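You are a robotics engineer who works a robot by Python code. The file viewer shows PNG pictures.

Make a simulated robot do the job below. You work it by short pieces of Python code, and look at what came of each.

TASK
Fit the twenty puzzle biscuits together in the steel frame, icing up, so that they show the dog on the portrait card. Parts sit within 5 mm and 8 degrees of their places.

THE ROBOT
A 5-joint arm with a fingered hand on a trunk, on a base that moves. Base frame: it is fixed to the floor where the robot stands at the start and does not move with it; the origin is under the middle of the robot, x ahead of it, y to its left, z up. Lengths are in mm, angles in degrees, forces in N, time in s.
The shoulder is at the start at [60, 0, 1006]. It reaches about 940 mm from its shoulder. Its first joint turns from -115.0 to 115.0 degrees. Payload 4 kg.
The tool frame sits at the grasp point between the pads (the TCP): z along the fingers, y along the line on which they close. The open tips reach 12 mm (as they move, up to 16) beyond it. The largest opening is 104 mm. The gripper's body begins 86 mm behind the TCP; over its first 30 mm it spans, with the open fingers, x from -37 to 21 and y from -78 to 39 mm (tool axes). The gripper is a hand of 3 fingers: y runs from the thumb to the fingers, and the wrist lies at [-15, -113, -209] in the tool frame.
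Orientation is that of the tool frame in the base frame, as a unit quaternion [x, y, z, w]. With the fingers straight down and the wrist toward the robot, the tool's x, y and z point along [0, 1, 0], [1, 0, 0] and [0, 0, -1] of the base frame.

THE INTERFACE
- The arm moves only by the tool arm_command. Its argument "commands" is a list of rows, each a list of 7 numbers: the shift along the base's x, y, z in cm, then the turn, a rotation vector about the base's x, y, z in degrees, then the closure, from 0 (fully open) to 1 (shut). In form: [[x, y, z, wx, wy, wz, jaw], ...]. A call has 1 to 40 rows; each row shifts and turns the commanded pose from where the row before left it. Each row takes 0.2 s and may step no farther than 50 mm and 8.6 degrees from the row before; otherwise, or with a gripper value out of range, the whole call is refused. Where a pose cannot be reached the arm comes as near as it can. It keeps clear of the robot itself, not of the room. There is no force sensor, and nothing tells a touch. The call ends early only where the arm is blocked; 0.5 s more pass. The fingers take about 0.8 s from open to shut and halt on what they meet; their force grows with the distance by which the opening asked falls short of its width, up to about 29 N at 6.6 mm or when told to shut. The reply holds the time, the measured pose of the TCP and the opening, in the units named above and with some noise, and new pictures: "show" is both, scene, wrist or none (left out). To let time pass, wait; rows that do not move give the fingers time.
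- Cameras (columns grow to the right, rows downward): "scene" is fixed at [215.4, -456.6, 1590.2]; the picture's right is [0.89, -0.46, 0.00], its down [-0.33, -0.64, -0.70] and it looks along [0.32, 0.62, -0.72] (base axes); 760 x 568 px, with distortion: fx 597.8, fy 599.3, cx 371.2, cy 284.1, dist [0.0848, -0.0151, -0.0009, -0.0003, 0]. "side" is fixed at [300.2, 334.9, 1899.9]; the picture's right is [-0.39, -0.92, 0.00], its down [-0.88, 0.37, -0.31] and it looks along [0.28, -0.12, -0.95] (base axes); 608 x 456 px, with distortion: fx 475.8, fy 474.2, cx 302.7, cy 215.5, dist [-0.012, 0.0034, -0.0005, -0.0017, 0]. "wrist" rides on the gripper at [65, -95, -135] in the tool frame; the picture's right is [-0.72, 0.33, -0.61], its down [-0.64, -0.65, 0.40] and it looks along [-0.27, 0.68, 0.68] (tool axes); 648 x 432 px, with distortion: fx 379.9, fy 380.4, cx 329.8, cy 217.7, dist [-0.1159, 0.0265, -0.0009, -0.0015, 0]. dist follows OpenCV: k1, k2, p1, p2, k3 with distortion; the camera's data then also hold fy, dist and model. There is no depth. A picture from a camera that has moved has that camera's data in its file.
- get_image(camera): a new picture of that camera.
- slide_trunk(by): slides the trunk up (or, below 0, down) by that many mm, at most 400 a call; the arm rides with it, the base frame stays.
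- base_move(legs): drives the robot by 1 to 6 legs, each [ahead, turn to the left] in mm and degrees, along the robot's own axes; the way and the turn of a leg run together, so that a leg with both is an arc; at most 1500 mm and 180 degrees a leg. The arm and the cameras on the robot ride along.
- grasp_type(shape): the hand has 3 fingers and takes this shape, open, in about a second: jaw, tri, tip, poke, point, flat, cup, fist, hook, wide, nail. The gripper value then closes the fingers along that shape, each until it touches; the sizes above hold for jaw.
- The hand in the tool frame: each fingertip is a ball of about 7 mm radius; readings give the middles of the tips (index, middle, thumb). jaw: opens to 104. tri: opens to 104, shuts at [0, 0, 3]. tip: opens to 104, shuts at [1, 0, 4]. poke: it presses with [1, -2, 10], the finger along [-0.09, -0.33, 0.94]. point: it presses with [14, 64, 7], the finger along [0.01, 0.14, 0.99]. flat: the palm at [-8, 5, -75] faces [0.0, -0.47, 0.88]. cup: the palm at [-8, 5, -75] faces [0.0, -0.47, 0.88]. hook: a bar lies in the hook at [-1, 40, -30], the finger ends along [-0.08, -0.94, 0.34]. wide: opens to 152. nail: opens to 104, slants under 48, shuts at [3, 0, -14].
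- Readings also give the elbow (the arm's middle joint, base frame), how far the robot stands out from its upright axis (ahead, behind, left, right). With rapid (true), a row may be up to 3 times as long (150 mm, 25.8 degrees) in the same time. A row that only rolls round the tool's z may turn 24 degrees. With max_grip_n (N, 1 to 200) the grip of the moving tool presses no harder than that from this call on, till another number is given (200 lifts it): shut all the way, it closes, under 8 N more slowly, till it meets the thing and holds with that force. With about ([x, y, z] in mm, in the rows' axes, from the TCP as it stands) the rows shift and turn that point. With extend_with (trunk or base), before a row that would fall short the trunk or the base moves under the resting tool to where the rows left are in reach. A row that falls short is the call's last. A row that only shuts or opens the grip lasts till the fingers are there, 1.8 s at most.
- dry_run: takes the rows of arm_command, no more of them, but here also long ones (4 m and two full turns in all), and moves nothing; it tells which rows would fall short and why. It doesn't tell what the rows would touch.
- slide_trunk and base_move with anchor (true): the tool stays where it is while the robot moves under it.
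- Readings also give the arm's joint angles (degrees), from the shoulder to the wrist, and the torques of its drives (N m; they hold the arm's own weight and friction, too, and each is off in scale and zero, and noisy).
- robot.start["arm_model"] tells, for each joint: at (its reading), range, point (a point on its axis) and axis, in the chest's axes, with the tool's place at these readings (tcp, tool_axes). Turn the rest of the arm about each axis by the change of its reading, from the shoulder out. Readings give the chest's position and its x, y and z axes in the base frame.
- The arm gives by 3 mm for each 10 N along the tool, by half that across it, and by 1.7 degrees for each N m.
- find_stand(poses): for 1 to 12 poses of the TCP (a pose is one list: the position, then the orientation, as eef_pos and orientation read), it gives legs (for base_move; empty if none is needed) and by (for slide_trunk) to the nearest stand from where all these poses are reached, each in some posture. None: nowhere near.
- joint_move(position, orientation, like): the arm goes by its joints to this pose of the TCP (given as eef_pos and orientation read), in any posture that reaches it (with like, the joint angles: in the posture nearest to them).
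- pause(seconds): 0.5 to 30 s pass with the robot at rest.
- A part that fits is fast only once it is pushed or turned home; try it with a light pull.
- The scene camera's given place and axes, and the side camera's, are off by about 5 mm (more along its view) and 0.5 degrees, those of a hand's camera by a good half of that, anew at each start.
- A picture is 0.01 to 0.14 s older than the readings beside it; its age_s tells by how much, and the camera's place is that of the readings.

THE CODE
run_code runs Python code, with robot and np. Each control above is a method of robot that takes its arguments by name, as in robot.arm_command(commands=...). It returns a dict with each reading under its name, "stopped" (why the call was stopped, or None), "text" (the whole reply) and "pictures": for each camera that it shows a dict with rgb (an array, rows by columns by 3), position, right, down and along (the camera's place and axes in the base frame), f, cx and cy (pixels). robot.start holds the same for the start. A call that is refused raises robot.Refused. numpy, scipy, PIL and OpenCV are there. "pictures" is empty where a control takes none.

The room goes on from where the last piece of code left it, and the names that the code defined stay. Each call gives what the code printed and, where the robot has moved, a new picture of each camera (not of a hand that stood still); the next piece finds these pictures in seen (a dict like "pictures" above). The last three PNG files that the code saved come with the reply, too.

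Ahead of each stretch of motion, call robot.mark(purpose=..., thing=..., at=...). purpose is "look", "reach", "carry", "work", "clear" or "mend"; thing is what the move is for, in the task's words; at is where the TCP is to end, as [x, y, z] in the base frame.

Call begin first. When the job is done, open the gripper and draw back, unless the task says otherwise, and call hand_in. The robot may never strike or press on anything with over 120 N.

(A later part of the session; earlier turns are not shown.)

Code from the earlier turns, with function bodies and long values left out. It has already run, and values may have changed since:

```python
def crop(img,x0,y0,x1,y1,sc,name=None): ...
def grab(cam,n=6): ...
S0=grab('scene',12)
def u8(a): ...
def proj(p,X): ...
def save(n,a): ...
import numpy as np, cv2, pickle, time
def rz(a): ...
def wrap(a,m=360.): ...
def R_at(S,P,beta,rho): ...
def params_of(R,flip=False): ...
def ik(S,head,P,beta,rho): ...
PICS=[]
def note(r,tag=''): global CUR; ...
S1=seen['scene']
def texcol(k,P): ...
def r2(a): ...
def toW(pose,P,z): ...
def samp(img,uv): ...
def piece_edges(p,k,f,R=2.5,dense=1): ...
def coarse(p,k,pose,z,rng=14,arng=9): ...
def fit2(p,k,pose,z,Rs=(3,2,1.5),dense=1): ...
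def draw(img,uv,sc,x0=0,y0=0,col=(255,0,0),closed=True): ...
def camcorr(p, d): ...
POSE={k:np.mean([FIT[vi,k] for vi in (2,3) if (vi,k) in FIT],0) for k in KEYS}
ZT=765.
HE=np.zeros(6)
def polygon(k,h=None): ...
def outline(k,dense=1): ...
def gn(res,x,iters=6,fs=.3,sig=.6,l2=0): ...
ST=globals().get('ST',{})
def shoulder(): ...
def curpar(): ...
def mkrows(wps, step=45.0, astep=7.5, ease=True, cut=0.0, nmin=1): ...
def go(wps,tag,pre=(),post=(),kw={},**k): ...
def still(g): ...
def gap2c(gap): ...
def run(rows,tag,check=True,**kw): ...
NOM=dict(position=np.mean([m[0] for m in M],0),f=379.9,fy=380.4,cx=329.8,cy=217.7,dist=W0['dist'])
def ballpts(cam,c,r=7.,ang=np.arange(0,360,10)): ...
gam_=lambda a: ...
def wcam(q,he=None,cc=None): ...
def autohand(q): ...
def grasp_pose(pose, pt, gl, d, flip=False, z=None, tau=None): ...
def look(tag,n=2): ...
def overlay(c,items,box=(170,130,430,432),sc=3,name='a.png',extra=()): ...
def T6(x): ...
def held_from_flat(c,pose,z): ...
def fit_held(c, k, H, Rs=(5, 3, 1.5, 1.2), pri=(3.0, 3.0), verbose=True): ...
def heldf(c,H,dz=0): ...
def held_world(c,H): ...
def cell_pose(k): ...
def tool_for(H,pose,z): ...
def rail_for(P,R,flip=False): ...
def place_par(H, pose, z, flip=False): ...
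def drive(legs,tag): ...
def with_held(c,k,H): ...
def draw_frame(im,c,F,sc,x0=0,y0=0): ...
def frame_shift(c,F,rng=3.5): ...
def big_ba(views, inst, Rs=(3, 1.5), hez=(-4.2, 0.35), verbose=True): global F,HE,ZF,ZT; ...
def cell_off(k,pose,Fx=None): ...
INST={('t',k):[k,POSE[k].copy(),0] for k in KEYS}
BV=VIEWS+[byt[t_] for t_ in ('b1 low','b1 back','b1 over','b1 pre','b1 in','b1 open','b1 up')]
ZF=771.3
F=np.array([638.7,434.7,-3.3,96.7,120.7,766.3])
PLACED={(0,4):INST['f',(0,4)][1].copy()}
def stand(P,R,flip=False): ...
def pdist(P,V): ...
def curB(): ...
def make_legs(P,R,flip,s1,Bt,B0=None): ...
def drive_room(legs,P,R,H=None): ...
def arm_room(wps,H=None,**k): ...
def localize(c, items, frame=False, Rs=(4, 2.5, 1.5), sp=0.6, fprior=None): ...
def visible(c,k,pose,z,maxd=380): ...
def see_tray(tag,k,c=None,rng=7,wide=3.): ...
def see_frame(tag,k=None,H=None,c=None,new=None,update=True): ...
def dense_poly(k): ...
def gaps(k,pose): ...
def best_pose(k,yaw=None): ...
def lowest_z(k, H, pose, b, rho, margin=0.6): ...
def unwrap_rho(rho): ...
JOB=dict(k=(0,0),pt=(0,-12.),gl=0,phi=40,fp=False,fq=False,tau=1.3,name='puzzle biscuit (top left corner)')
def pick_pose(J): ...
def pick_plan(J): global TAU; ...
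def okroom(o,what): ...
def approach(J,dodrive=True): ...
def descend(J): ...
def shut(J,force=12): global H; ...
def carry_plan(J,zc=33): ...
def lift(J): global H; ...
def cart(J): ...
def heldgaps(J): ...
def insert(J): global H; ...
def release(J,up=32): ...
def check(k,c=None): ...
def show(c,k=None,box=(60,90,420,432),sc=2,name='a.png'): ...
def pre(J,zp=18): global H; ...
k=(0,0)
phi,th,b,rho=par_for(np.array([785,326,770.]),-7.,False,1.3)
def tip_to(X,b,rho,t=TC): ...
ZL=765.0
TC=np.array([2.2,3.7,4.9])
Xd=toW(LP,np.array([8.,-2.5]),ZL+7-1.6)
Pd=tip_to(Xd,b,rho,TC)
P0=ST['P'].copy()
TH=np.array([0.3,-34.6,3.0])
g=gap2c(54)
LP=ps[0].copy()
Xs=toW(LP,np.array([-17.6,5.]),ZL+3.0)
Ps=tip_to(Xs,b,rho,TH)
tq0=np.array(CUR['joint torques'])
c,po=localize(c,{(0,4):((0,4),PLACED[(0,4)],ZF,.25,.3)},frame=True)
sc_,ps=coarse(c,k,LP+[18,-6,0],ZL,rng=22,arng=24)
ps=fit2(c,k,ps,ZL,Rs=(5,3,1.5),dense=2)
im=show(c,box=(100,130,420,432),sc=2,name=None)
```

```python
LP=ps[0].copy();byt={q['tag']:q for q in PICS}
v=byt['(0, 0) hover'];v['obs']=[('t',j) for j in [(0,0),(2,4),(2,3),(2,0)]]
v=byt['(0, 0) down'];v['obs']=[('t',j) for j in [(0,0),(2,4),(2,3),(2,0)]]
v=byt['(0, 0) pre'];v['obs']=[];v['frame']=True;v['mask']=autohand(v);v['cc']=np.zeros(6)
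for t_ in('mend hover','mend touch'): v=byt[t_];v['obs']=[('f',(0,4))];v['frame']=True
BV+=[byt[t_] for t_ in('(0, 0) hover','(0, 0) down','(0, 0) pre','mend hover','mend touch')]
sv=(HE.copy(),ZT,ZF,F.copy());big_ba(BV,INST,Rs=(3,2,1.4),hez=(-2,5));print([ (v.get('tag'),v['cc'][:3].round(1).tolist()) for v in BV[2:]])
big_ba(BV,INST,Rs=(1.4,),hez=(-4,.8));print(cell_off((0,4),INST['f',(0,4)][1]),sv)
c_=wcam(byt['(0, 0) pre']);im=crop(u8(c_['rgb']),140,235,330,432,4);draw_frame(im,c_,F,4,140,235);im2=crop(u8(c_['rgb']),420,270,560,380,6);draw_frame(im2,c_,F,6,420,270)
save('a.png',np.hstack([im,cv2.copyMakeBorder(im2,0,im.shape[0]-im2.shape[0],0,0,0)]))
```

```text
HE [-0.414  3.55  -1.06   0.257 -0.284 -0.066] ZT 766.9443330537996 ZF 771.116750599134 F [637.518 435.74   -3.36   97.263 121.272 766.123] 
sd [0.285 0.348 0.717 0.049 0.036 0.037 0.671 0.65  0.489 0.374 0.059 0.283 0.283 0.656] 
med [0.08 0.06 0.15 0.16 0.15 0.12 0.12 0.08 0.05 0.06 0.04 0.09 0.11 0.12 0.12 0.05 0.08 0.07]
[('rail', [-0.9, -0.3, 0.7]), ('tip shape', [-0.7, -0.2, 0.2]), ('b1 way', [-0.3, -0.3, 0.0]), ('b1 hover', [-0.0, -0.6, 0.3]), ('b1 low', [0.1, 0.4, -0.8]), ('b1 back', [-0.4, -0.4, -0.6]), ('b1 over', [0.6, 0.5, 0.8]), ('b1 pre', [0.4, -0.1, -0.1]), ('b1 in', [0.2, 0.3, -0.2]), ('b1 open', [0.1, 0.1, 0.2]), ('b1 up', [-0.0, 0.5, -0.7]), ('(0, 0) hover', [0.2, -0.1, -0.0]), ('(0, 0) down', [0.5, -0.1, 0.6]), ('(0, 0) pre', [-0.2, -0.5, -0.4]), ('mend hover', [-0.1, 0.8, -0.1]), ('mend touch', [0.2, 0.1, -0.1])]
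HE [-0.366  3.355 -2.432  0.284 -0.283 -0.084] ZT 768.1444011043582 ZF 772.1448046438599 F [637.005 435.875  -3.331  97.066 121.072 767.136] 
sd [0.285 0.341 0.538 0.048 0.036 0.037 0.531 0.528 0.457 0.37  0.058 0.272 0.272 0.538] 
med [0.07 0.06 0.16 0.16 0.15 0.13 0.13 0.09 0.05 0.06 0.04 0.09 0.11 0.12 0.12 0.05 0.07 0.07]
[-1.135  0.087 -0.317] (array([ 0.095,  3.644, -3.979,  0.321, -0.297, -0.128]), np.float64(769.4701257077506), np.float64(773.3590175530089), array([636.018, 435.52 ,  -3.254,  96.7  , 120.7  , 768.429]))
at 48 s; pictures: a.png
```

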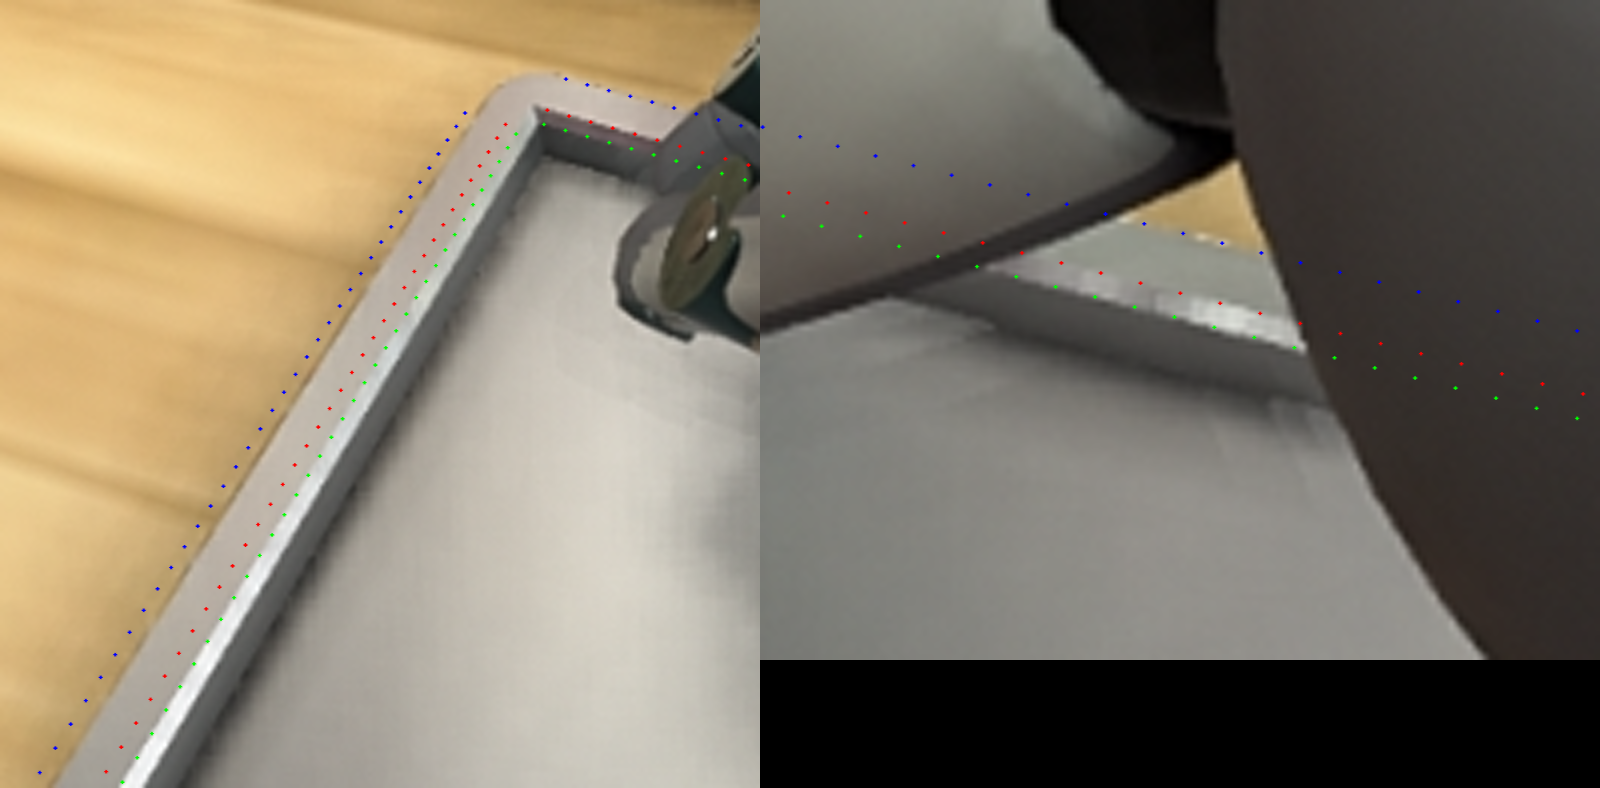

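```python
v=byt['(0, 0) pre'];F2,_=frame_shift(wcam(v),F);print(F2);v['cc'][:2]+=F[:2]-F2[:2]
big_ba(BV,INST,Rs=(1.6,1.3),hez=(-1.5,2.));print([(v.get('tag'),v['cc'][:3].round(1).tolist()) for v in BV[2:]]);print(cell_off((0,4),INST['f',(0,4)][1]))
c_=wcam(byt['(0, 0) pre']);im=crop(u8(c_['rgb']),140,235,330,432,4);draw_frame(im,c_,F,4,140,235)
Sn=grab('scene',4)
ims=[im]
cam=camcorr(NOM,HE)
for t_,j in (('b1 up',0),('b1 up',2)):
    q=byt[t_];tp=q['read']['fingertips'];u=proj(cam,np.array(tp[j]));x0,y0=int(u[0]-30),int(u[1]-55);i2=gam_(crop(u8(q['rgb']),x0,y0,x0+70,y0+98,8)).copy();draw(i2,proj(cam,ballpts(cam,tp[j])),8,x0,y0);ims.append(cv2.copyMakeBorder(i2,0,4,0,0,0))
save('a.png',np.hstack(ims))
save('b.png',np.hstack([gam_(crop(u8(S0['rgb']),45,135,120,240,8)),gam_(crop(u8(S1['rgb']),420,325,570,430,8))]))
```

```text
[636.908 433.633  -3.316  97.066 121.072 767.136]
HE [-0.495  3.67  -0.618  0.254 -0.281 -0.062] ZT 766.545253461385 ZF 770.5910567102616 F [638.344 434.886  -3.356  96.71  120.71  765.536] 
sd [0.285 0.346 0.681 0.049 0.036 0.037 0.642 0.624 0.481 0.371 0.059 0.279 0.279 0.631] 
med [0.08 0.06 0.16 0.16 0.15 0.12 0.11 0.08 0.04 0.05 0.04 0.09 0.11 0.12 0.12 0.05 0.07 0.07]
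[('rail', [-0.9, -0.3, 0.7]), ('tip shape', [-0.7, -0.1, 0.3]), ('b1 way', [-0.3, -0.3, 0.1]), ('b1 hover', [-0.0, -0.6, 0.3]), ('b1 low', [0.1, 0.4, -0.8]), ('b1 back', [-0.3, -0.5, -0.7]), ('b1 over', [0.6, 0.5, 0.8]), ('b1 pre', [0.4, -0.2, -0.1]), ('b1 in', [0.2, 0.2, -0.2]), ('b1 open', [0.1, 0.1, 0.2]), ('b1 up', [-0.0, 0.5, -0.8]), ('(0, 0) hover', [0.3, -0.1, -0.1]), ('(0, 0) down', [0.5, -0.1, 0.6]), ('(0, 0) pre', [-0.3, 0.0, -0.2]), ('mend hover', [-0.1, 0.6, -0.1]), ('mend touch', [0.2, -0.1, -0.1])]
[-1.532  0.486 -0.328]
at 48 s; pictures: a.png, b.png
```

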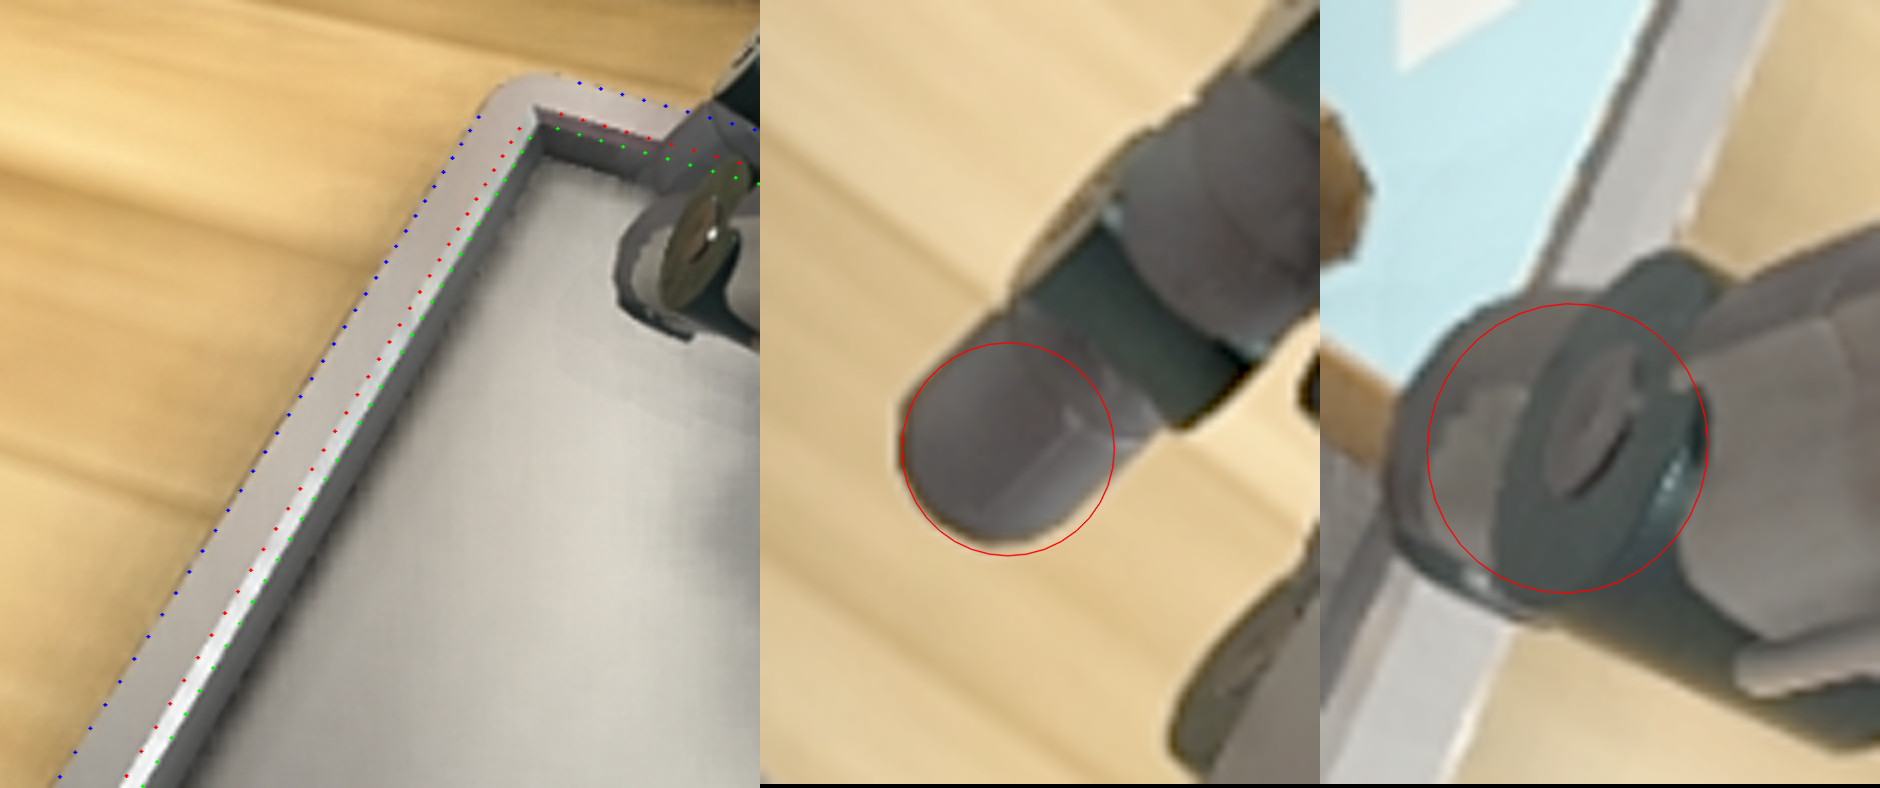

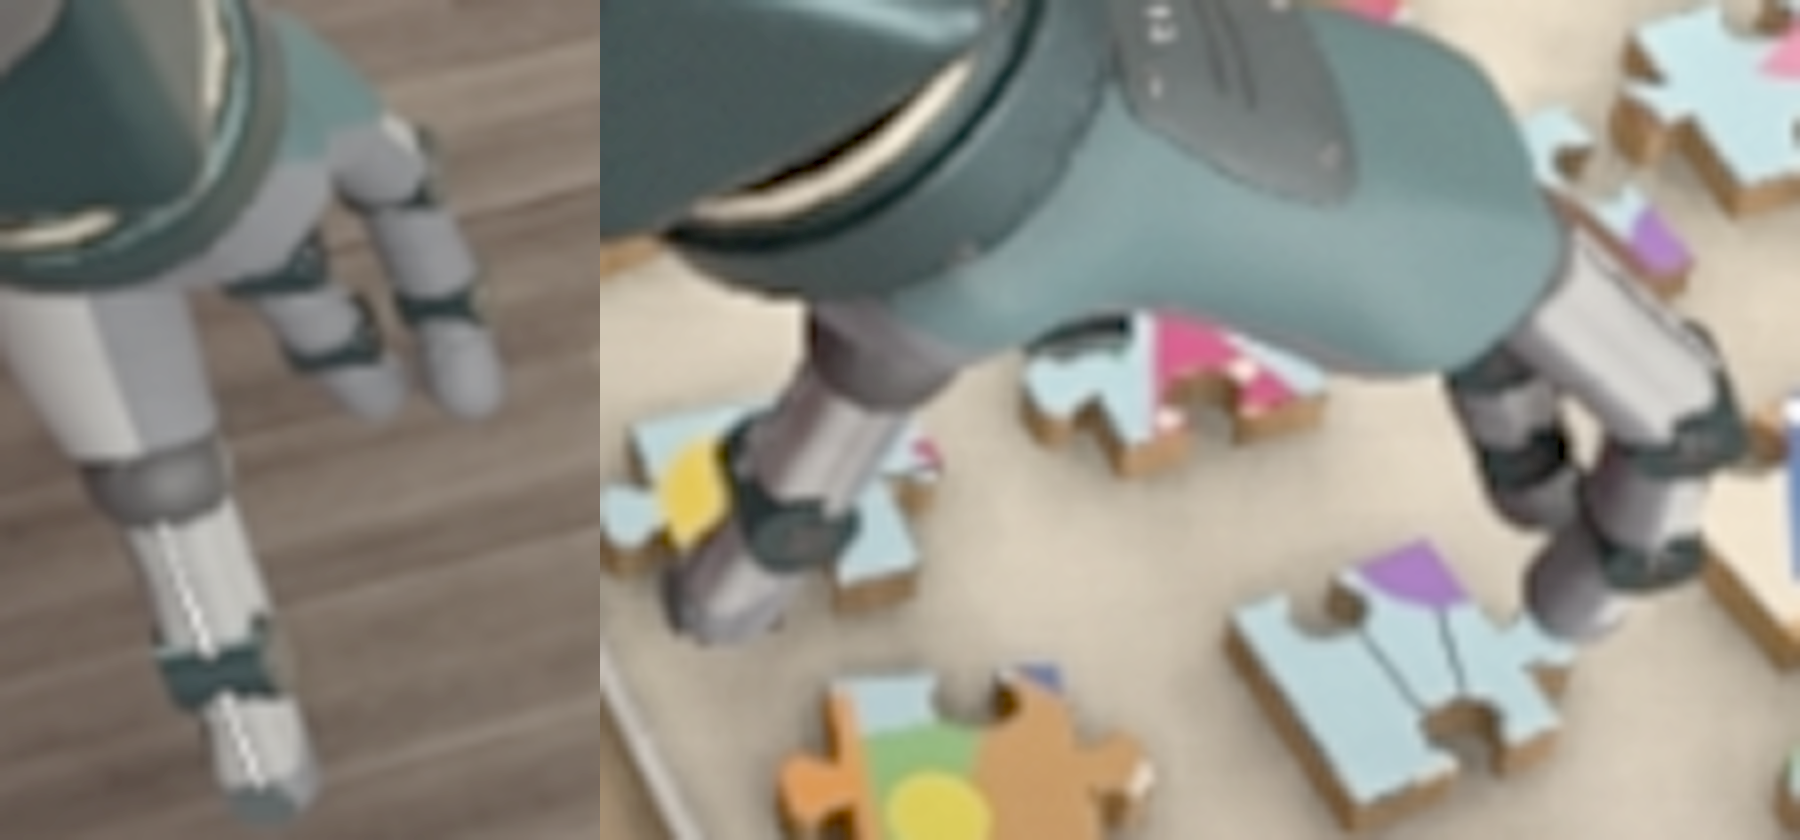

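```python
for j in list(POSE):
    POSE[j]=INST['t',j][1].copy()
POSE[(0,1)]=INST['t2',(0,1)][1].copy();PLACED[(0,4)]=INST['f',(0,4)][1].copy()
lib19='''
TIPC=np.array([0,.5,3.4]);TIPS=np.array([[0,28.5,3.7],[0,-29.4,3.3]]);DEPTH=2.9
NAILS=[np.array([[4,5,10.3],[-4,5,10.3]]),np.array([[4.5,-5,10.3],[-4.5,-5,10.3]])]
def pick_pose(J):
    P,b,rho,phi,th=grasp_pose(POSE[J['k']],J['pt'],J['gl'],J.get('d',DEPTH),J['fp'],tau=J['tau']);return P,b,unwrap_rho(rho),phi,th
def lowest_z(k,H,pose,b,rho,margin=.6):
    S=shoulder();P=np.r_[pose[:2],ZF]
    for i in range(3): R=R_at(S,P,b,rho);P=np.r_[pose[:2],ZF]-R@H[1]
    Q=polygon(k);need=.3-((np.c_[Q,np.full(len(Q),-13.)]@H[0].T+H[1])@R.T+P)[:,2].min()+ZF-13
    for t,sg,nl,rb in zip(TIPS,(1,-1),NAILS,(7,8.5)):
        for o in(0,3,6):
            for X,rr in [(P+R@(t+[0,sg*o,0]),rb)]+[(P+R@(t+n+[0,sg*o,0]),0) for n in nl]:
                L=(X[:2]-F[:2])@r2(F[2]);ob=[(0,ZF-13),(max(0,min(F[3]+1-abs(L[0]),F[4]+1-abs(L[1]))),F[5])]+[(max(0,pdist(X[:2],toW(PLACED[j],polygon(j),0)[:,:2])[0]),ZF) for j in PLACED if j!=k]
                for d,z in ob:
                    if d<rr+1.5: need=max(need,z+np.sqrt(max(0,rr*rr-max(0,d-1.5)**2))+margin-X[2])
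    return ZF+need
def coarse(p,k,pose,z,rng=14,arng=9):
    m=np.zeros((400,400),np.uint8);cv2.fillPoly(m,[np.int32((polygon(k)[:,::-1]*4+200)*16)],1,shift=4);m=cv2.erode(m,np.ones((5,5),np.uint8))
    g=np.arange(-40,40.1,1.);L=np.stack(np.meshgrid(g,g,indexing='ij'),-1)
    M=m[np.clip(L[...,0]*4+200,0,399).astype(int),np.clip(L[...,1]*4+200,0,399).astype(int)].astype(np.float32)
    T=texcol(k,L).astype(np.float32);g2=np.arange(-40-rng,40.1+rng,1.);L2_=np.stack(np.meshgrid(g2,g2,indexing='ij'),-1);best=(-9,pose)
    ring=(cv2.dilate(M,np.ones((5,5),np.uint8))-cv2.dilate(M,np.ones((3,3),np.uint8)));T=T*M[...,None]+ring[...,None]*np.float32([130,105,75]);Wt=np.clip(M+.6*ring,0,1)
    cc=lambda a,b:cv2.matchTemplate(np.float32(a),np.float32(b),cv2.TM_CCORR);img=np.asarray(p['rgb'],np.float32);Hh,Ww=img.shape[:2]
    for a in np.arange(-arng,arng+.1,1.5):
        ps=np.array([pose[0],pose[1],pose[2]+a]);u=proj(p,toW(ps,L2_,z));I=samp(img,u);V=(u[...,0]>0)&(u[...,0]<Ww-1)&(u[...,1]>0)&(u[...,1]<Hh-1)
        if 'mask' in p: V&=~p['mask'][np.clip(u[...,1],0,Hh-1).astype(int),np.clip(u[...,0],0,Ww-1).astype(int)]
        n=np.maximum(cc(V,Wt),1);num=0;vi=0;vt=0
        for ch in range(3):
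            i_=(I[...,ch]-128)*V;t_=T[...,ch]-128;si=cc(i_,Wt);st=cc(V,Wt*t_);num=num+cc(i_,Wt*t_)-si*st/n;vi=vi+cc(i_*i_,Wt)-si*si/n;vt=vt+cc(V,Wt*t_*t_)-st*st/n
        c=num/np.sqrt(np.maximum(vi*vt,1))*np.clip(n/Wt.sum()/.45,0,1);i,j=np.unravel_index(c.argmax(),c.shape)
        if c[i,j]>best[0]: best=(float(c[i,j]),np.r_[ps[:2]+r2(ps[2])@[i-rng,j-rng],ps[2]])
    return best
'''
exec(lib19);open('lib19.py','w').write(lib19)
c=wcam(byt['mend hover']);Hx,_=fit_held(c,k,held_from_flat(c,np.array([765.9,336.5,-9.5]),762.5),Rs=(5,3,1.3),pri=(3,.5));ZL=held_world(c,Hx)[0][2];print('ZL',ZL)
q=byt['mend push'];q['cc']=np.zeros(6);c,po=localize(wcam(q),{},frame=True);LP=fit2(c,k,LP+[2,-1,0],ZL,Rs=(5,3,1.5),dense=2)[0];print(LP,c['tP'],c['cc'],coarse(c,k,LP,ZL,rng=10,arng=6));ST['P']=c['tP'].copy()
ZT_TRAY=ZT;POSE_TRAY=POSE;POSE={k:LP.copy()};ZT=ZL
JOB=dict(k=(0,0),pt=(0,-11.),gl=0,fp=False,fq=False,tau=1.3,name='puzzle biscuit (top left corner)',gap=53)
P,b2,rho2,phi,th=pick_pose(JOB);print(P,b2,rho2,phi,th);g=gap2c(53)
robot.mark(purpose='mend',thing=JOB['name'],at=P.round(1).tolist())
go([(ST['P']+[-1,0,13],b,rho,g),(P+[0,0,20],b2,rho2,g)],'(0, 0) hover2',step=12,cut=4)
c=look('(0, 0) hover2');c,po=localize(c,{k:(k,coarse(c,k,LP,ZL,rng=6,arng=6)[1],ZL,3,3)},frame=True);POSE[k]=po[k];ST['P']=c['tP'].copy();print(po,c['cc'],c['sd'],c['cnt'],c['nframe'])
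im=show(c,box=(100,130,420,432),sc=2,name=None);draw(im,proj(c,toW(POSE[k],polygon(k),ZL)),2,100,130);save('a.png',im)
```

```text
held shift [-0.29 -0.04  0.12  0.09  0.11 -0.07] sd [0.19 0.06 0.34 0.37 0.26 0.14] med 0.08 119 t_tool [-2.82 -1.69 26.95]
ZL 762.6182865073988
[786.61  329.808 -10.957] [804.164 331.717 771.617] [ 0.282 -0.016 -0.095  0.001 -0.001 -0.016] (0.736894428730011, array([786.61 , 329.808, -12.457]))
[783.673 317.63  762.751] 45.468925859472755 38.63758339163249 26.439592703452703 18.962809703117852
(0, 0) hover2: n=5 t=49.3 P=[783.8, 316.6, 783.4] err=[ 0.1 -1.   0.6] [-0.19  0.04  0.07] gap=53.6 tips=[-0.4, 33.3, 4.2],[0.8, -35.0, 3.3] cz=1006.5
{(0, 0): array([786.888, 329.702, -10.879])} [-0.139  0.012 -0.198  0.003 -0.005 -0.015] [0.12  0.587 0.325] {(0, 0): 69} 110
at 49 s; pictures: scene, wrist, side, a.png
```

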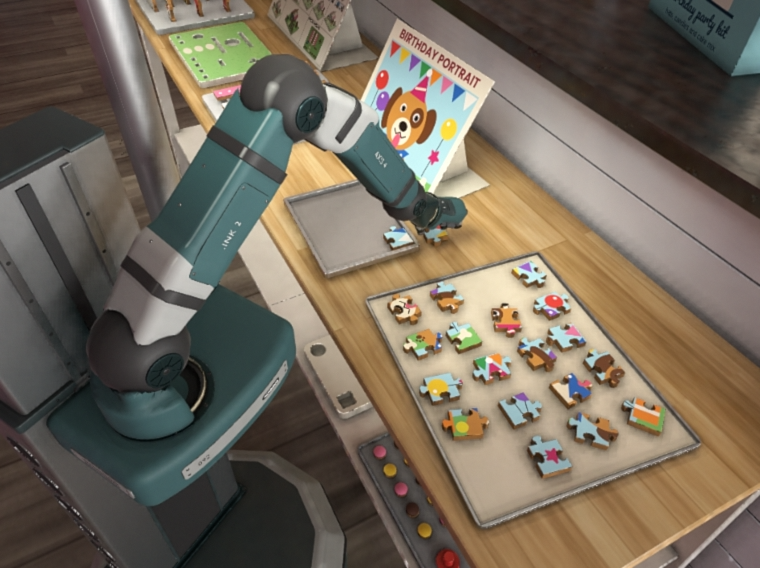

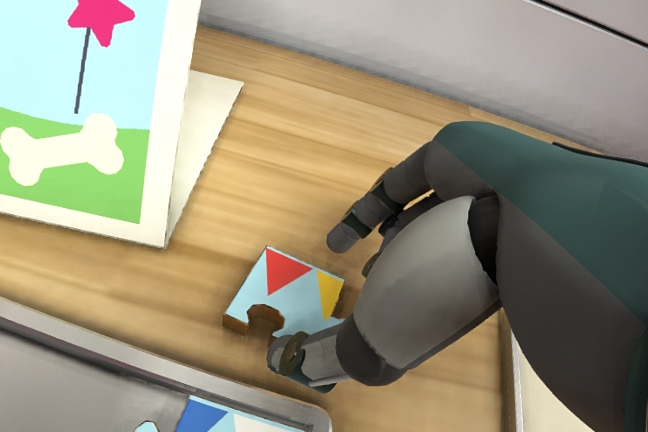

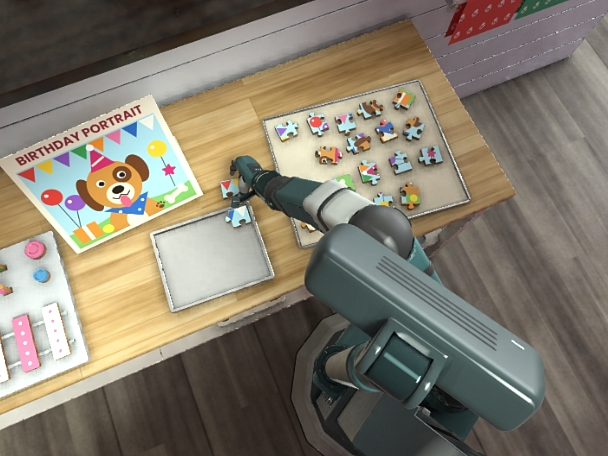

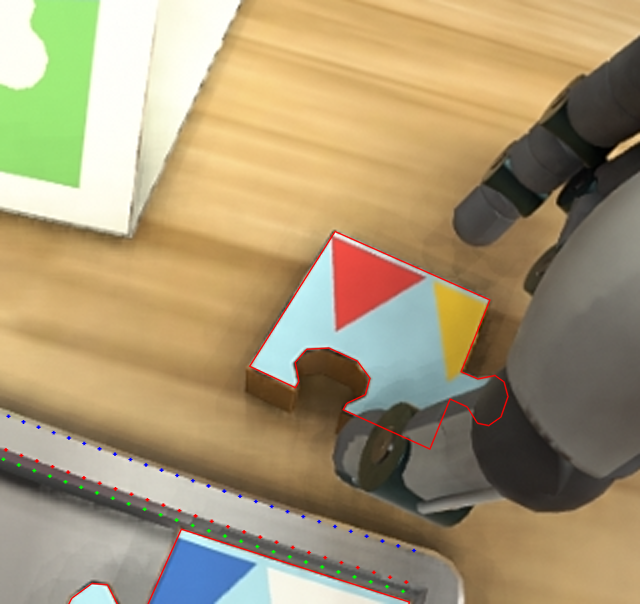

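```python
tq0=np.array(CUR['joint torques'])
P,b,rho,phi,th=pick_pose(JOB);g=ST['g'];d=P-ST['P']
go([(ST['P']+d*[1,1,.3],b,rho,g),(P,b,rho,g)],'(0, 0) down2',step=10,cut=4);print(np.array(CUR['joint torques'])-tq0)
def see_loose(tag):
    c=look(tag);c,po=localize(c,{k:(k,POSE[k],ZL,2,2)},frame=True);print(po[k]-POSE[k],c['cc'][:3],c['tP']);POSE[k]=po[k];ST['P']=c['tP'].copy();return c
c=see_loose('(0, 0) down2');print('left',pick_pose(JOB)[0]-ST['P'])
run([still(1)],'(0, 0) shut2',max_grip_n=12);print(np.array(CUR['joint torques'])-tq0);c=see_loose('(0, 0) shut2')
H,med=fit_held(c,k,held_from_flat(c,POSE[k],ZL),Rs=(2,1.3),pri=(.4,1.));JOB['H0']=H
def depths(H): return [float((-(H[0].T@(t-H[1]))[2]).round(2)) for t in TIPS]
print(depths(H));overlay(c,[(k,heldf(c,H))],box=(200,200,400,410),sc=3);
```

```text
(0, 0) down2: n=4 t=50.3 P=[785.1, 317.2, 763.2] err=[ 1.1 -0.3  0.4] [-0.09  0.02 -0.01] gap=53.9 tips=[-0.4, 33.3, 4.2],[0.8, -35.0, 3.3] cz=1006.6
[-0.71  1.99 -0.08  0.87 -0.02  0.22 -0.02]
[-0.046  0.013  0.07 ] [-0.387  0.022 -0.075] [784.557 317.615 763.649]
left [-0.619 -0.075 -0.894]
(0, 0) shut2: n=1 t=51.8 P=[784.7, 317.6, 762.8] err=[ 0.1 -0.  -0.8] [-0.01  0.09  0.01] gap=40.4 tips=[-0.4, 25.1, 4.0],[1.4, -30.6, 2.9] cz=1006.5
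[ 0.51  0.88 -0.14  0.89 -0.03  0.17 -0.05]
[-1.021  0.302 -0.036] [-0.192  0.19  -0.55 ] [784.257 318.018 762.747]
held shift [-0.01 -0.01 -0.03  0.22 -0.23  0.  ] sd [0.14 0.06 0.21 0.37 0.22 0.16] med 0.13 121 t_tool [10.75 -0.74  5.48]
[2.68, 3.21]
at 52 s; pictures: scene, wrist, side, a.png
```

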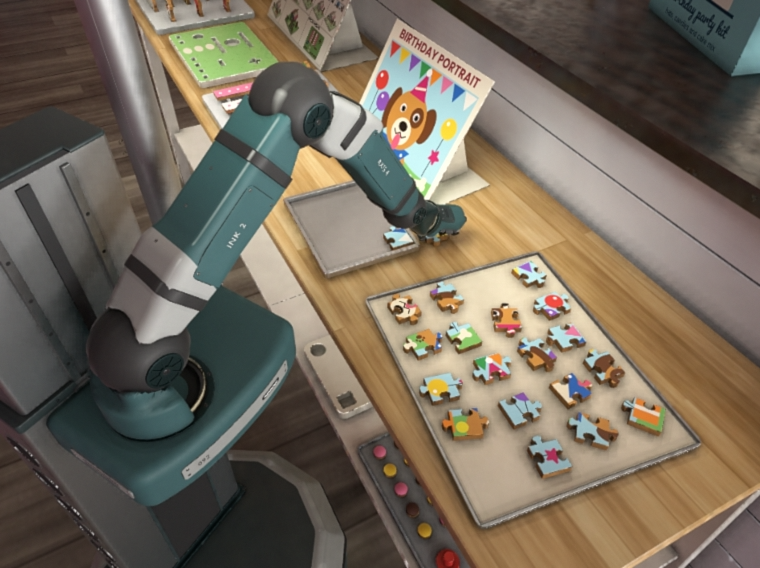

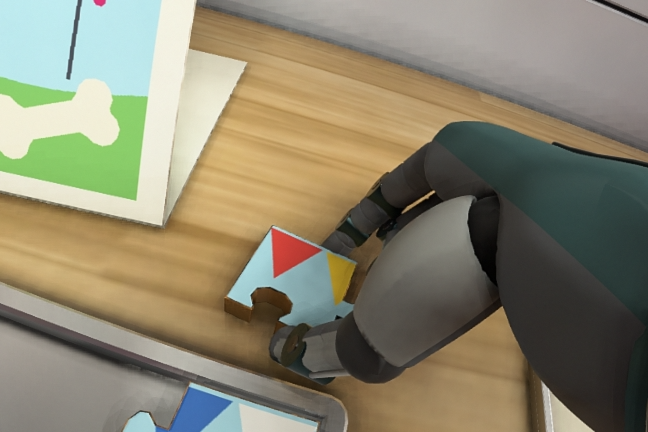

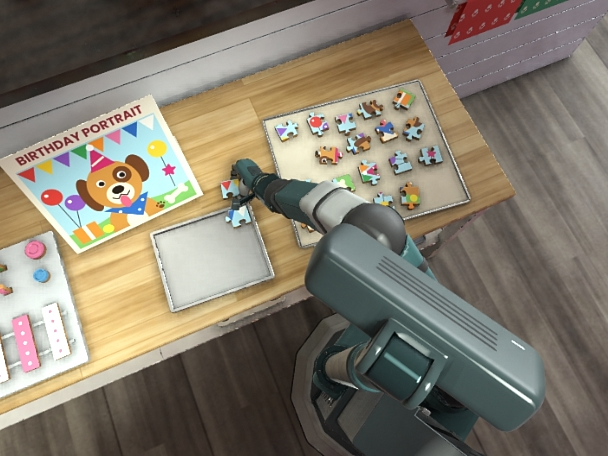

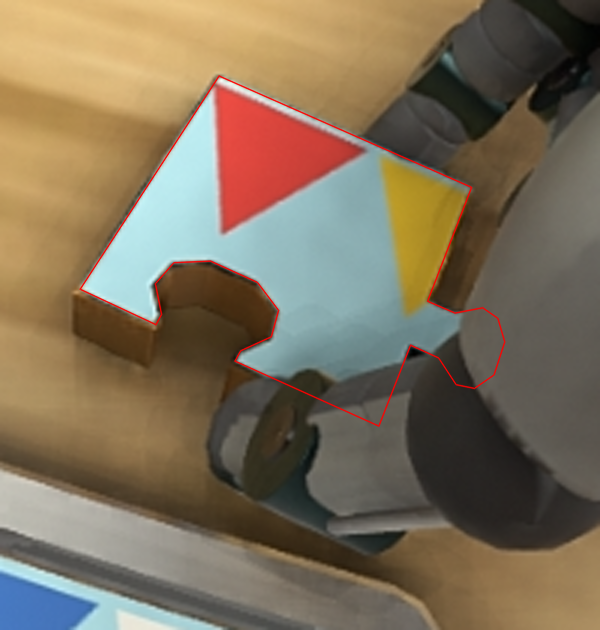

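```python
ZT=ZT_TRAY;POSE=POSE_TRAY
Pt,Rt=tool_for(H,cell_pose(k),ZF+30);dist=rail_for(Pt,Rt);th,b2,rho2=params_of(Rt);Prel=Pt-dist*rz(ST['head'])[:,0];print(dist,th,Prel,ik(shoulder(),ST['head'],Prel,b2,rho2))
wps=[(ST['P']+[0,0,32],b,rho,1),(Prel,b2,rho2,1)];o=arm_room(wps,H,cut=15);print(o);o2=drive_room([[dist,0]],Prel,R_at(shoulder(),Prel,b2,rho2),H);print(o2)
```

```text
-123.05905679846795 26.4044085332147 [776.726 407.467 800.793] [-86.761  44.037   0.     95.219   0.     -4.183  38.5  ]
{'card': 1, 'left': 323, 'flat': 0, 'wall': 188}
{'card': 1, 'left': 216, 'flat': 17, 'wall': 193, 'base': 57}
at 52 s; pictures: none, as the robot has not moved
```

```python
Pm=np.array([772,335,Prel[2]]);wps=[(ST['P']+[0,0,26],b,rho,1),(Pm,b2,rho2,1)];okroom(arm_room(wps,H,cut=8),('arm',-3));okroom(drive_room([[dist,0]],Pm,R_at(shoulder(),Pm,b2,rho2),H),('drive',10))
robot.mark(purpose='carry',thing=JOB['name'],at=(Pt-[0,0,22]).round(1).tolist())
go(wps,'(0, 0) lift2',cut=8,step=20);c=look('(0, 0) lift2');H,_=fit_held(c,k,H,Rs=(4,2,1.3),pri=(.6,1.5));print(depths(H))
drive([[dist,0]],'(0, 0) over2');c=pre(JOB,zp=15);heldgaps(JOB);print(depths(H));show(c,k,sc=3,box=(100,170,400,432));
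```

```text
room ('arm', -3) {'card': 35, 'left': 395, 'flat': -8, 'wall': 188}
Traceback (most recent call last):
  File "code53", line 2, in <module>
    Pm=np.array([772,335,Prel[2]]);wps=[(ST['P']+[0,0,26],b,rho,1),(Pm,b2,rho2,1)];okroom(arm_room(wps,H,cut=8),('arm',-3));okroom(drive_room([[dist,0]],Pm,R_at(shoulder(),Pm,b2,rho2),H),('drive',10))
                                                                                   ~~~~~~^^^^^^^^^^^^^^^^^^^^^^^^^^^^^^^^^^
RuntimeError: no room
at 52 s; pictures: none, as the robot has not moved
```

```python
okroom(drive_room([[dist,0]],Pm,R_at(shoulder(),Pm,b2,rho2),H),('drive',10))
robot.mark(purpose='carry',thing=JOB['name'],at=(Pt-[0,0,22]).round(1).tolist())
go(wps,'(0, 0) lift2',cut=8,step=20);c=look('(0, 0) lift2');H,_=fit_held(c,k,H,Rs=(4,2,1.3),pri=(.6,1.5));print(depths(H))
drive([[dist,0]],'(0, 0) over2');c=pre(JOB,zp=15);heldgaps(JOB);print(depths(H));show(c,k,sc=3,box=(100,170,400,432));
```

```text
room ('drive', 10) {'card': 26, 'left': 288, 'flat': 17, 'wall': 199, 'base': 57}
(0, 0) lift2: n=4 t=53.1 P=[773.7, 334.9, 800.5] err=[ 1.7 -0.1 -0.3] [-0.16  0.42 -0.07] gap=39.9 tips=[0.1, 25.8, 4.1],[0.3, -31.1, 3.2] cz=1006.5
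held shift [ 0.78 -0.19 -1.4  -1.17  0.14 -0.22] sd [0.15 0.06 0.24 0.42 0.24 0.17] med 0.13 121 t_tool [9.96 0.02 6.66]
[1.42, 2.1]
(0, 0) over2 [[-123.1, 0.0]] t 54.8 chest [96.6, 235.9, 1005.8] -60.37 P [712.1 441.4 799.9]
  aim [-0.  0.  0.] yaw/tilt left [-0.06 -0.52 -0.91] q [-87.  45.   0.  96.   0.  -7.  38.]
  room ('arm', 0) {'card': 39, 'left': 216, 'flat': 1, 'wall': 254}
(0, 0) pre: n=4 t=55.9 P=[715.4, 514.4, 788.3] err=[ 0.3 -0.2  1.2] [ 0.2  -0.14 -0.3 ] gap=39.9 tips=[0.1, 25.8, 4.1],[0.3, -31.1, 3.2] cz=1005.8
  (0, 0) pre: cc=[0.4 0.3 0.3] sd=[0.38 0.14 0.47] med=0.07 nf=92 np=0  held off=[ 0.46  0.75 -0.24] z=16.3 tilt=[-0.7 -0.8]
  gaps {'far': 1.2, 'left': 0.9}
[1.43, 1.91]
at 56 s; pictures: scene, wrist, side, a.png
```

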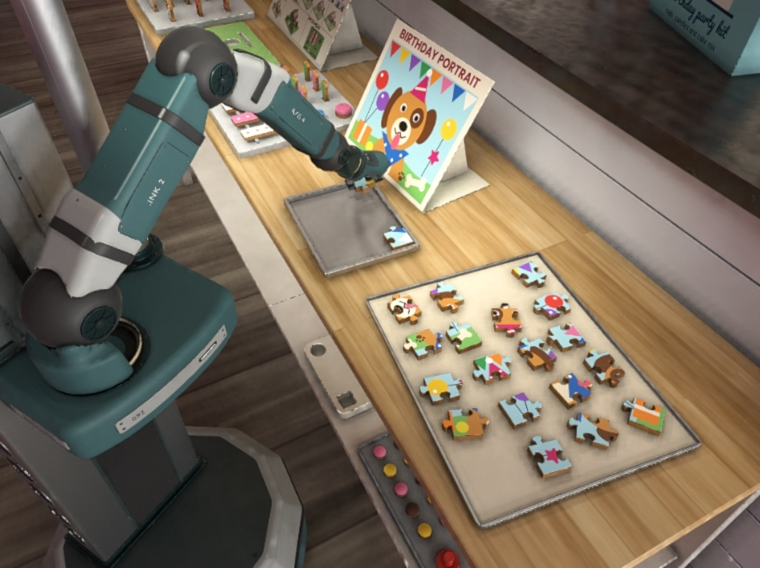

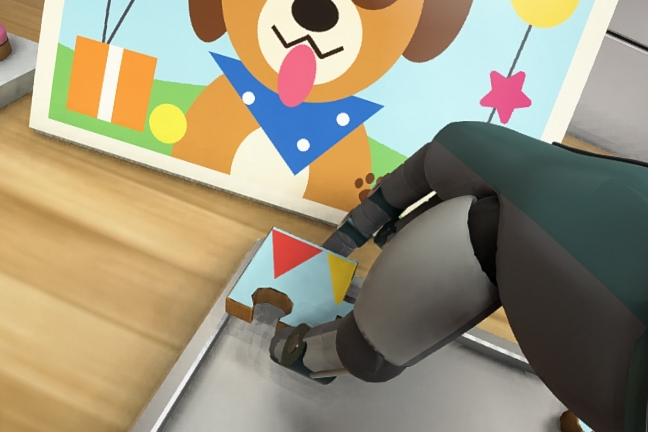

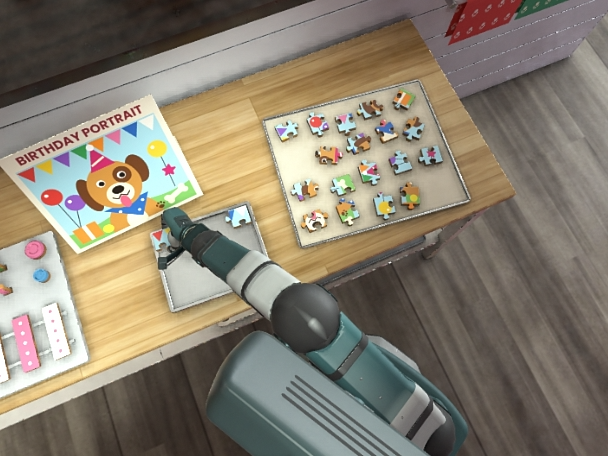

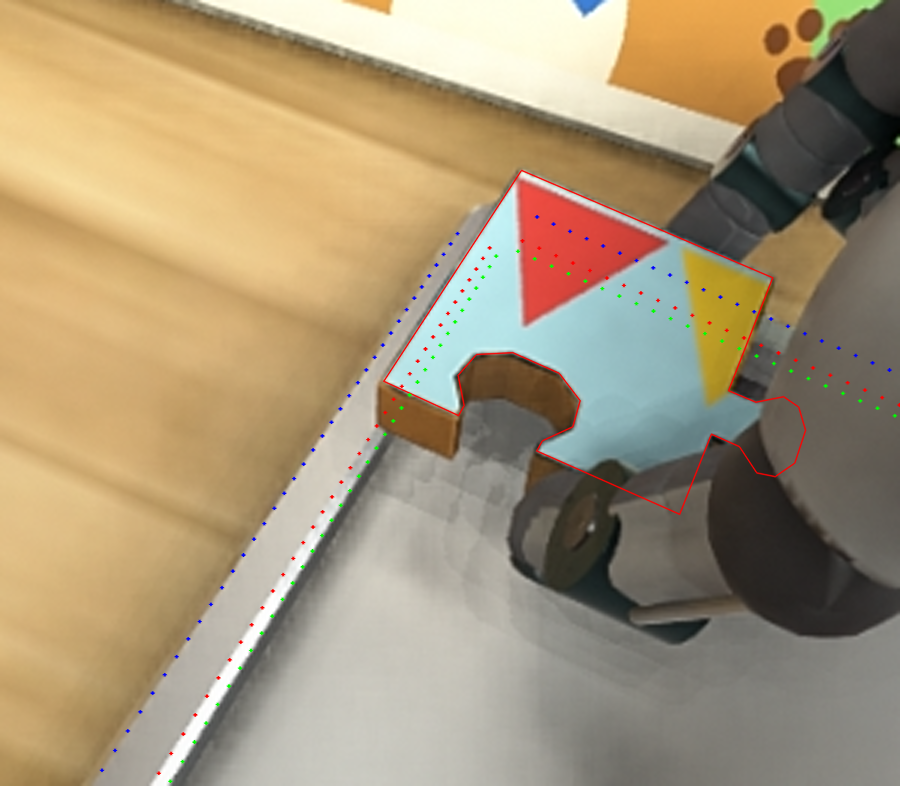

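```python
lib20='''
def fit_held(c,k,H,Rs=(5,3,1.5,1.2),pri=(3.,3.),verbose=True,clamp=None):
    cam=dict(camcorr(NOM,HE),rgb=c['rgb'],mask=c['mask']);P,N,_=outline(k,2);x=np.zeros(7)
    sg=np.r_[[pri[0]]*3,[pri[1]]*3,.12]
    if clamp: sg[0]=clamp
    def F_(x,Q): 
        dR,dt=T6(x[:6]);return (np.c_[Q,np.zeros(len(Q))]@dR.T+dt)@H[0].T+H[1]
    for R in Rs:
        m,n,ok,w=piece_edges(cam,k,lambda Q:F_(x,Q),R,2)
        x,sd_,med=gn(lambda x:((((proj(cam,F_(x,P+x[6]*N))-m)*n).sum(1)*w)[ok],x/sg),x,fs=R/4,sig=.9)
    dR,dt=T6(x[:6]);H2=(H[0]@dR,H[1]+H[0]@dt)
    if verbose: print('  held shift',x.round(2),'med',round(med,2),ok.sum(),'depths',depths(H2))
    return H2,(med if ok.sum()>40 else 9.)
def depths(H): return [float((-(H[0].T@(t-H[1]))[2]).round(2)) for t in TIPS]
def track(c,J,verbose=True):
    if not 35<c['read']['finger_gap']<J.get('wmax',48): raise RuntimeError('biscuit lost')
    return fit_held(c,J['k'],J['H0'],Rs=(4,2.5,1.5,1.2),pri=(1.,1.5),clamp=.12,verbose=verbose)
def see_frame(tag,J=None,c=None,new=None,update=True):
    global H
    c=look(tag) if c is None else c
    if J is not None:
        k=J['k'];H,med=track(c,J);c=with_held(c,k,H)
        if med>.25: print('  held fit poor',med)
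    it={j:(j,PLACED[j],ZF,.25,.3) for j in PLACED if j!=new and visible(c,j,PLACED[j],ZF)>.25}
    if new: it[new]=(new,coarse(c,new,PLACED[new],ZF,rng=5,arng=4.5)[1],ZF,2.,3.)
    F2,_=frame_shift(c,F,2.5);c,po=localize(c,it,frame=True,Rs=(3,2,1.4),fprior=np.r_[F[:2]-F2[:2],0]*.7);ST['P']=c['tP'].copy()
    mv={j:(po[j]-PLACED[j]).round(1).tolist() for j in po if j!=new and np.abs(po[j]-PLACED[j]).max()>.45}
    if update:
        for j in po:
            if c['cnt'][j]>25: PLACED[j]=po[j] if j==new else PLACED[j]+.6*(po[j]-PLACED[j])
    q=[q for q in PICS if q['tag']==c['tag']][-1];q.update(cc=c['cc'],mask=c['mask'],placed=po)
    msg=f"  {tag}: cc={c['cc'][:3].round(1)} sd={c['sd'].round(2)} med={c['med']:.2f} nf={c['nframe']} np={len(it)} {'moved '+str(mv) if mv else ''}"
    if J is not None:
        Cw,e=held_world(c,H);msg+=f" held off={cell_off(k,np.r_[Cw[:2],e[0]]).round(2)} z={Cw[2]-ZF:.1f} tilt={e[1:].round(1)}";J['c']=c
    print(msg);return c
def shut(J,force=12):
    global H
    k=J['k'];run([still(1)],f'{k} shut',max_grip_n=force);c=see_tray(f'{k} shut',k,rng=0,wide=2.)
    H,med=fit_held(c,k,held_from_flat(c,POSE[k],ZT),Rs=(2,1.3),pri=(.2,.7));J['H0']=H;return c
def lift(J):
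    global H
    k=J['k'];wps,kw,legs,Pt=carry_plan(J);robot.mark(purpose='carry',thing=J['name'],at=(Pt-[0,0,25]).round(1).tolist())
    rows,_,_,_=mkrows(wps,**kw)
    if len(rows)>40: rows=mkrows(wps,cut=20,astep=8.55,step=49,ease=False)[0]
    run(rows,f'{k} lift');J['was']=POSE.pop(k);c=look(f'{k} lift');H,med=track(c,J);ST['P']=c['tP'].copy()
    if med>.35: raise RuntimeError('check grip')
    return c
def cart(J):
    global H
    k=J['k'];Pt,Rt=tool_for(H,cell_pose(k),ZF+33);st=J.get('stand2') or stand(Pt,Rt,J['fq']);legs=make_legs(Pt,Rt,J['fq'],st[0],st[1])
    okroom(drive_room(legs,ST['P'],ST['R'],H),('drive',10));c=drive(legs,f'{k} over');H,med=track(c,J);return c
def pre(J,zp=None):
    k=J['k'];tp=best_pose(k);P,b,rho,e=place_par(H,tp,ZF+18,J['fq']);rho=unwrap_rho(rho)
    if zp is None: zp=max(lowest_z(k,H,tp,b,rho)-ZF+5.5,17.5 if any(abs(j[0]-k[0])+abs(j[1]-k[1])==1 for j in PLACED) else 13)
    P=P+[0,0,zp-18];print('  aim',cell_off(k,tp).round(2),'zp',round(zp,1),'yaw/tilt left',e.round(2),'q',ik(shoulder(),ST['head'],P,b,rho).round(0))
    if np.abs(e).max()>J.get('tiltmax',2.6): raise RuntimeError('stand off')
    P0=ST['P'];far=np.linalg.norm(P-P0)>60;wps=[(np.r_[P[:2],max(P[2]+10,P0[2]-5)],b,rho,1),(P,b,rho,1)];kw=dict(cut=10,step=40 if far else 12)
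    if far and arm_room(wps,H,**kw)['card']<22: wps=[(np.array([min(P[0]+15,725),350,P0[2]]),b,rho,1)]+wps;kw['cut']=25
    okroom(arm_room(wps,H,**kw),('arm',-3))
    go(wps,f'{k} pre',**kw);c=see_frame(f'{k} pre',J);J['tq']=np.array(CUR['joint torques']);return c
def insert(J):
    k=J['k'];tp=best_pose(k)+np.r_[r2(F[2])@np.array(J.get('lead',(0,0)),float),0];Cw,e=held_world(J['c'],H);_,b,rho=curpar()
    if abs(wrap(e[0]-tp[2]))>.6: _,b,rho,_=place_par(H,tp,ZF+9,J['fq']);rho=unwrap_rho(rho)
    z=lowest_z(k,H,tp,b,rho,J.get('margin',.9));S=shoulder();P=ST['P'].copy();dR=J['c']['tR']@ST['R'].T
    for i in range(3): P=np.r_[tp[:2],z]-dR@R_at(S,P,b,rho)@H[1]
    d=P-ST['P'];print('  insert by',d.round(2),'to top',round(z-ZF,1))
    go([(ST['P']+d*[1,1,.25],b,rho,1),(P,b,rho,1)],f'{k} in',step=5,cut=2);see_frame(f'{k} in',J);J['tp']=tp;J['z']=z
    print('  dtq',(np.array(CUR['joint torques'])-J['tq']).round(2));return heldgaps(J)
def check(k,c=None):
    c=see_frame(f'{k} seated',new=k,c=c);Hx,med=fit_held(c,k,held_from_flat(c,PLACED[k],ZF),Rs=(3,2,1.3),pri=(1.5,3),verbose=False);Cw,e=held_world(c,Hx)
    print('  SEATED',k,'off',cell_off(k,PLACED[k]).round(2),'dz',round(Cw[2]-ZF,1),'tilt',e[1:].round(1),'med',round(med,2),'gaps',{j:round(float(v),1) for j,v in gaps(k,PLACED[k]).items()});return c
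'''
exec(lib20);open('lib20.py','w').write(lib20)
c=see_frame('(0, 0) pre',JOB,c=wcam(PICS[-1]));JOB['tq']=np.array(CUR['joint torques']);insert(JOB);
```

```text
numpy/_core/fromnumeric.py:3860: RuntimeWarning: Mean of empty slice.
  return _methods._mean(a, axis=axis, dtype=dtype,
numpy/_core/_methods.py:144: RuntimeWarning: invalid value encountered in scalar divide
  ret = ret.dtype.type(ret / rcount)
  held shift [0. 0. 0. 0. 0. 0. 0.] med nan 0 depths [2.68, 3.21]
  held fit poor 9.0
  (0, 0) pre: cc=[0.4 0.3 0.3] sd=[0.39 0.14 0.48] med=0.07 nf=74 np=0  held off=[-0.49  0.92 -0.01] z=17.8 tilt=[-0.7  0.5]
  insert by [ 0.42 -0.94 -8.71] to top 9.1
(0, 0) in: n=3 t=56.8 P=[715.5, 515.2, 778.1] err=[-0.3  0.8 -1.7] [ 0.2  -0.14 -0.24] gap=39.9 tips=[0.1, 25.8, 4.1],[0.3, -31.1, 3.2] cz=1005.8
  held shift [ 0.02 -0.38 -0.22 -0.98  0.12 -0.1  -0.12] med 0.12 121 depths [2.58, 3.23]
  (0, 0) in: cc=[0.8 0.1 0.6] sd=[0.41 0.14 0.47] med=0.06 nf=87 np=0  held off=[ 0.35  0.04 -0.17] z=8.1 tilt=[-0.6 -0.4]
  dtq [-0.23 -0.53  0.14  0.57 -0.01 -0.03 -0.02]
  gaps {'far': 1.3, 'left': 1.6}
at 57 s; pictures: scene, wrist, side
```

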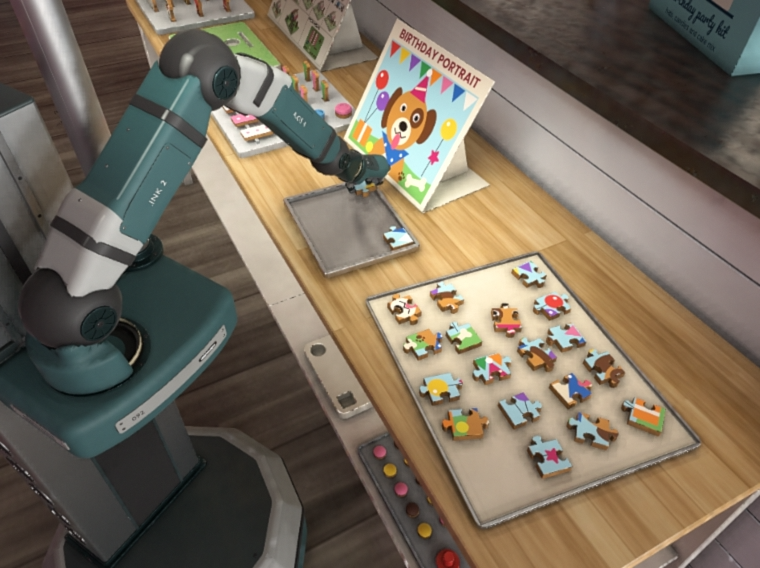

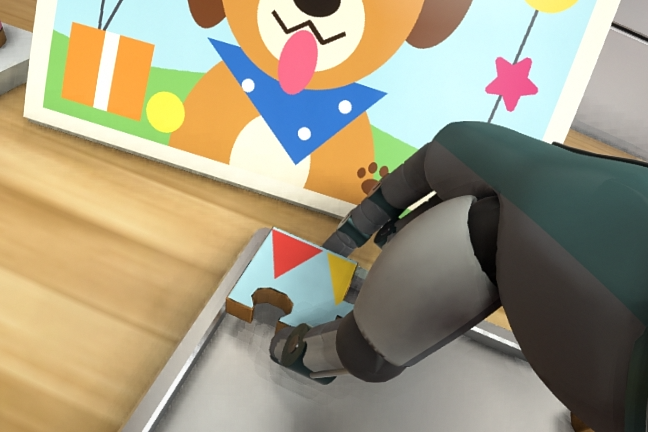

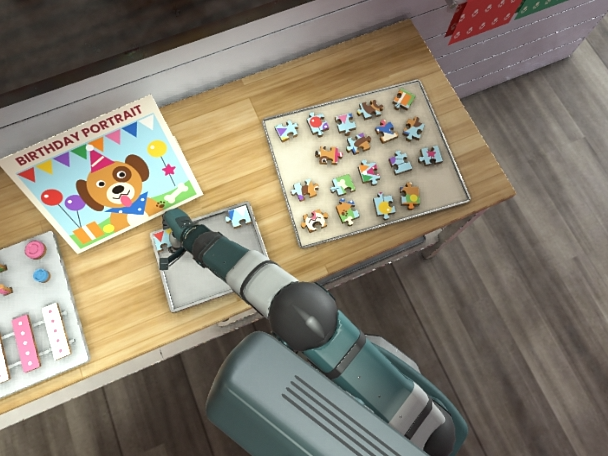

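```python
c=release(JOB);show(c,sc=3,box=(100,170,400,432));
```

```text
(0, 0) up: n=4 t=58.7 P=[714.5, 514.6, 811.0] err=[-1.7 -0.2  0. ] [ 0.2  -0.13 -0.26] gap=58.0 tips=[-0.2, 36.0, 5.4],[-0.9, -36.1, 3.0] cz=1005.8
  (0, 0) seated: cc=[-0.3  0.3  0.2] sd=[0.27 0.11 0.37] med=0.09 nf=164 np=1 
  SEATED (0, 0) off [ 0.12 -2.   -0.41] dz 0.1 tilt [ 0.3 -0. ] med 0.1 gaps {'far': 1.4, 'left': 3.5}
at 59 s; pictures: scene, wrist, side, a.png
```

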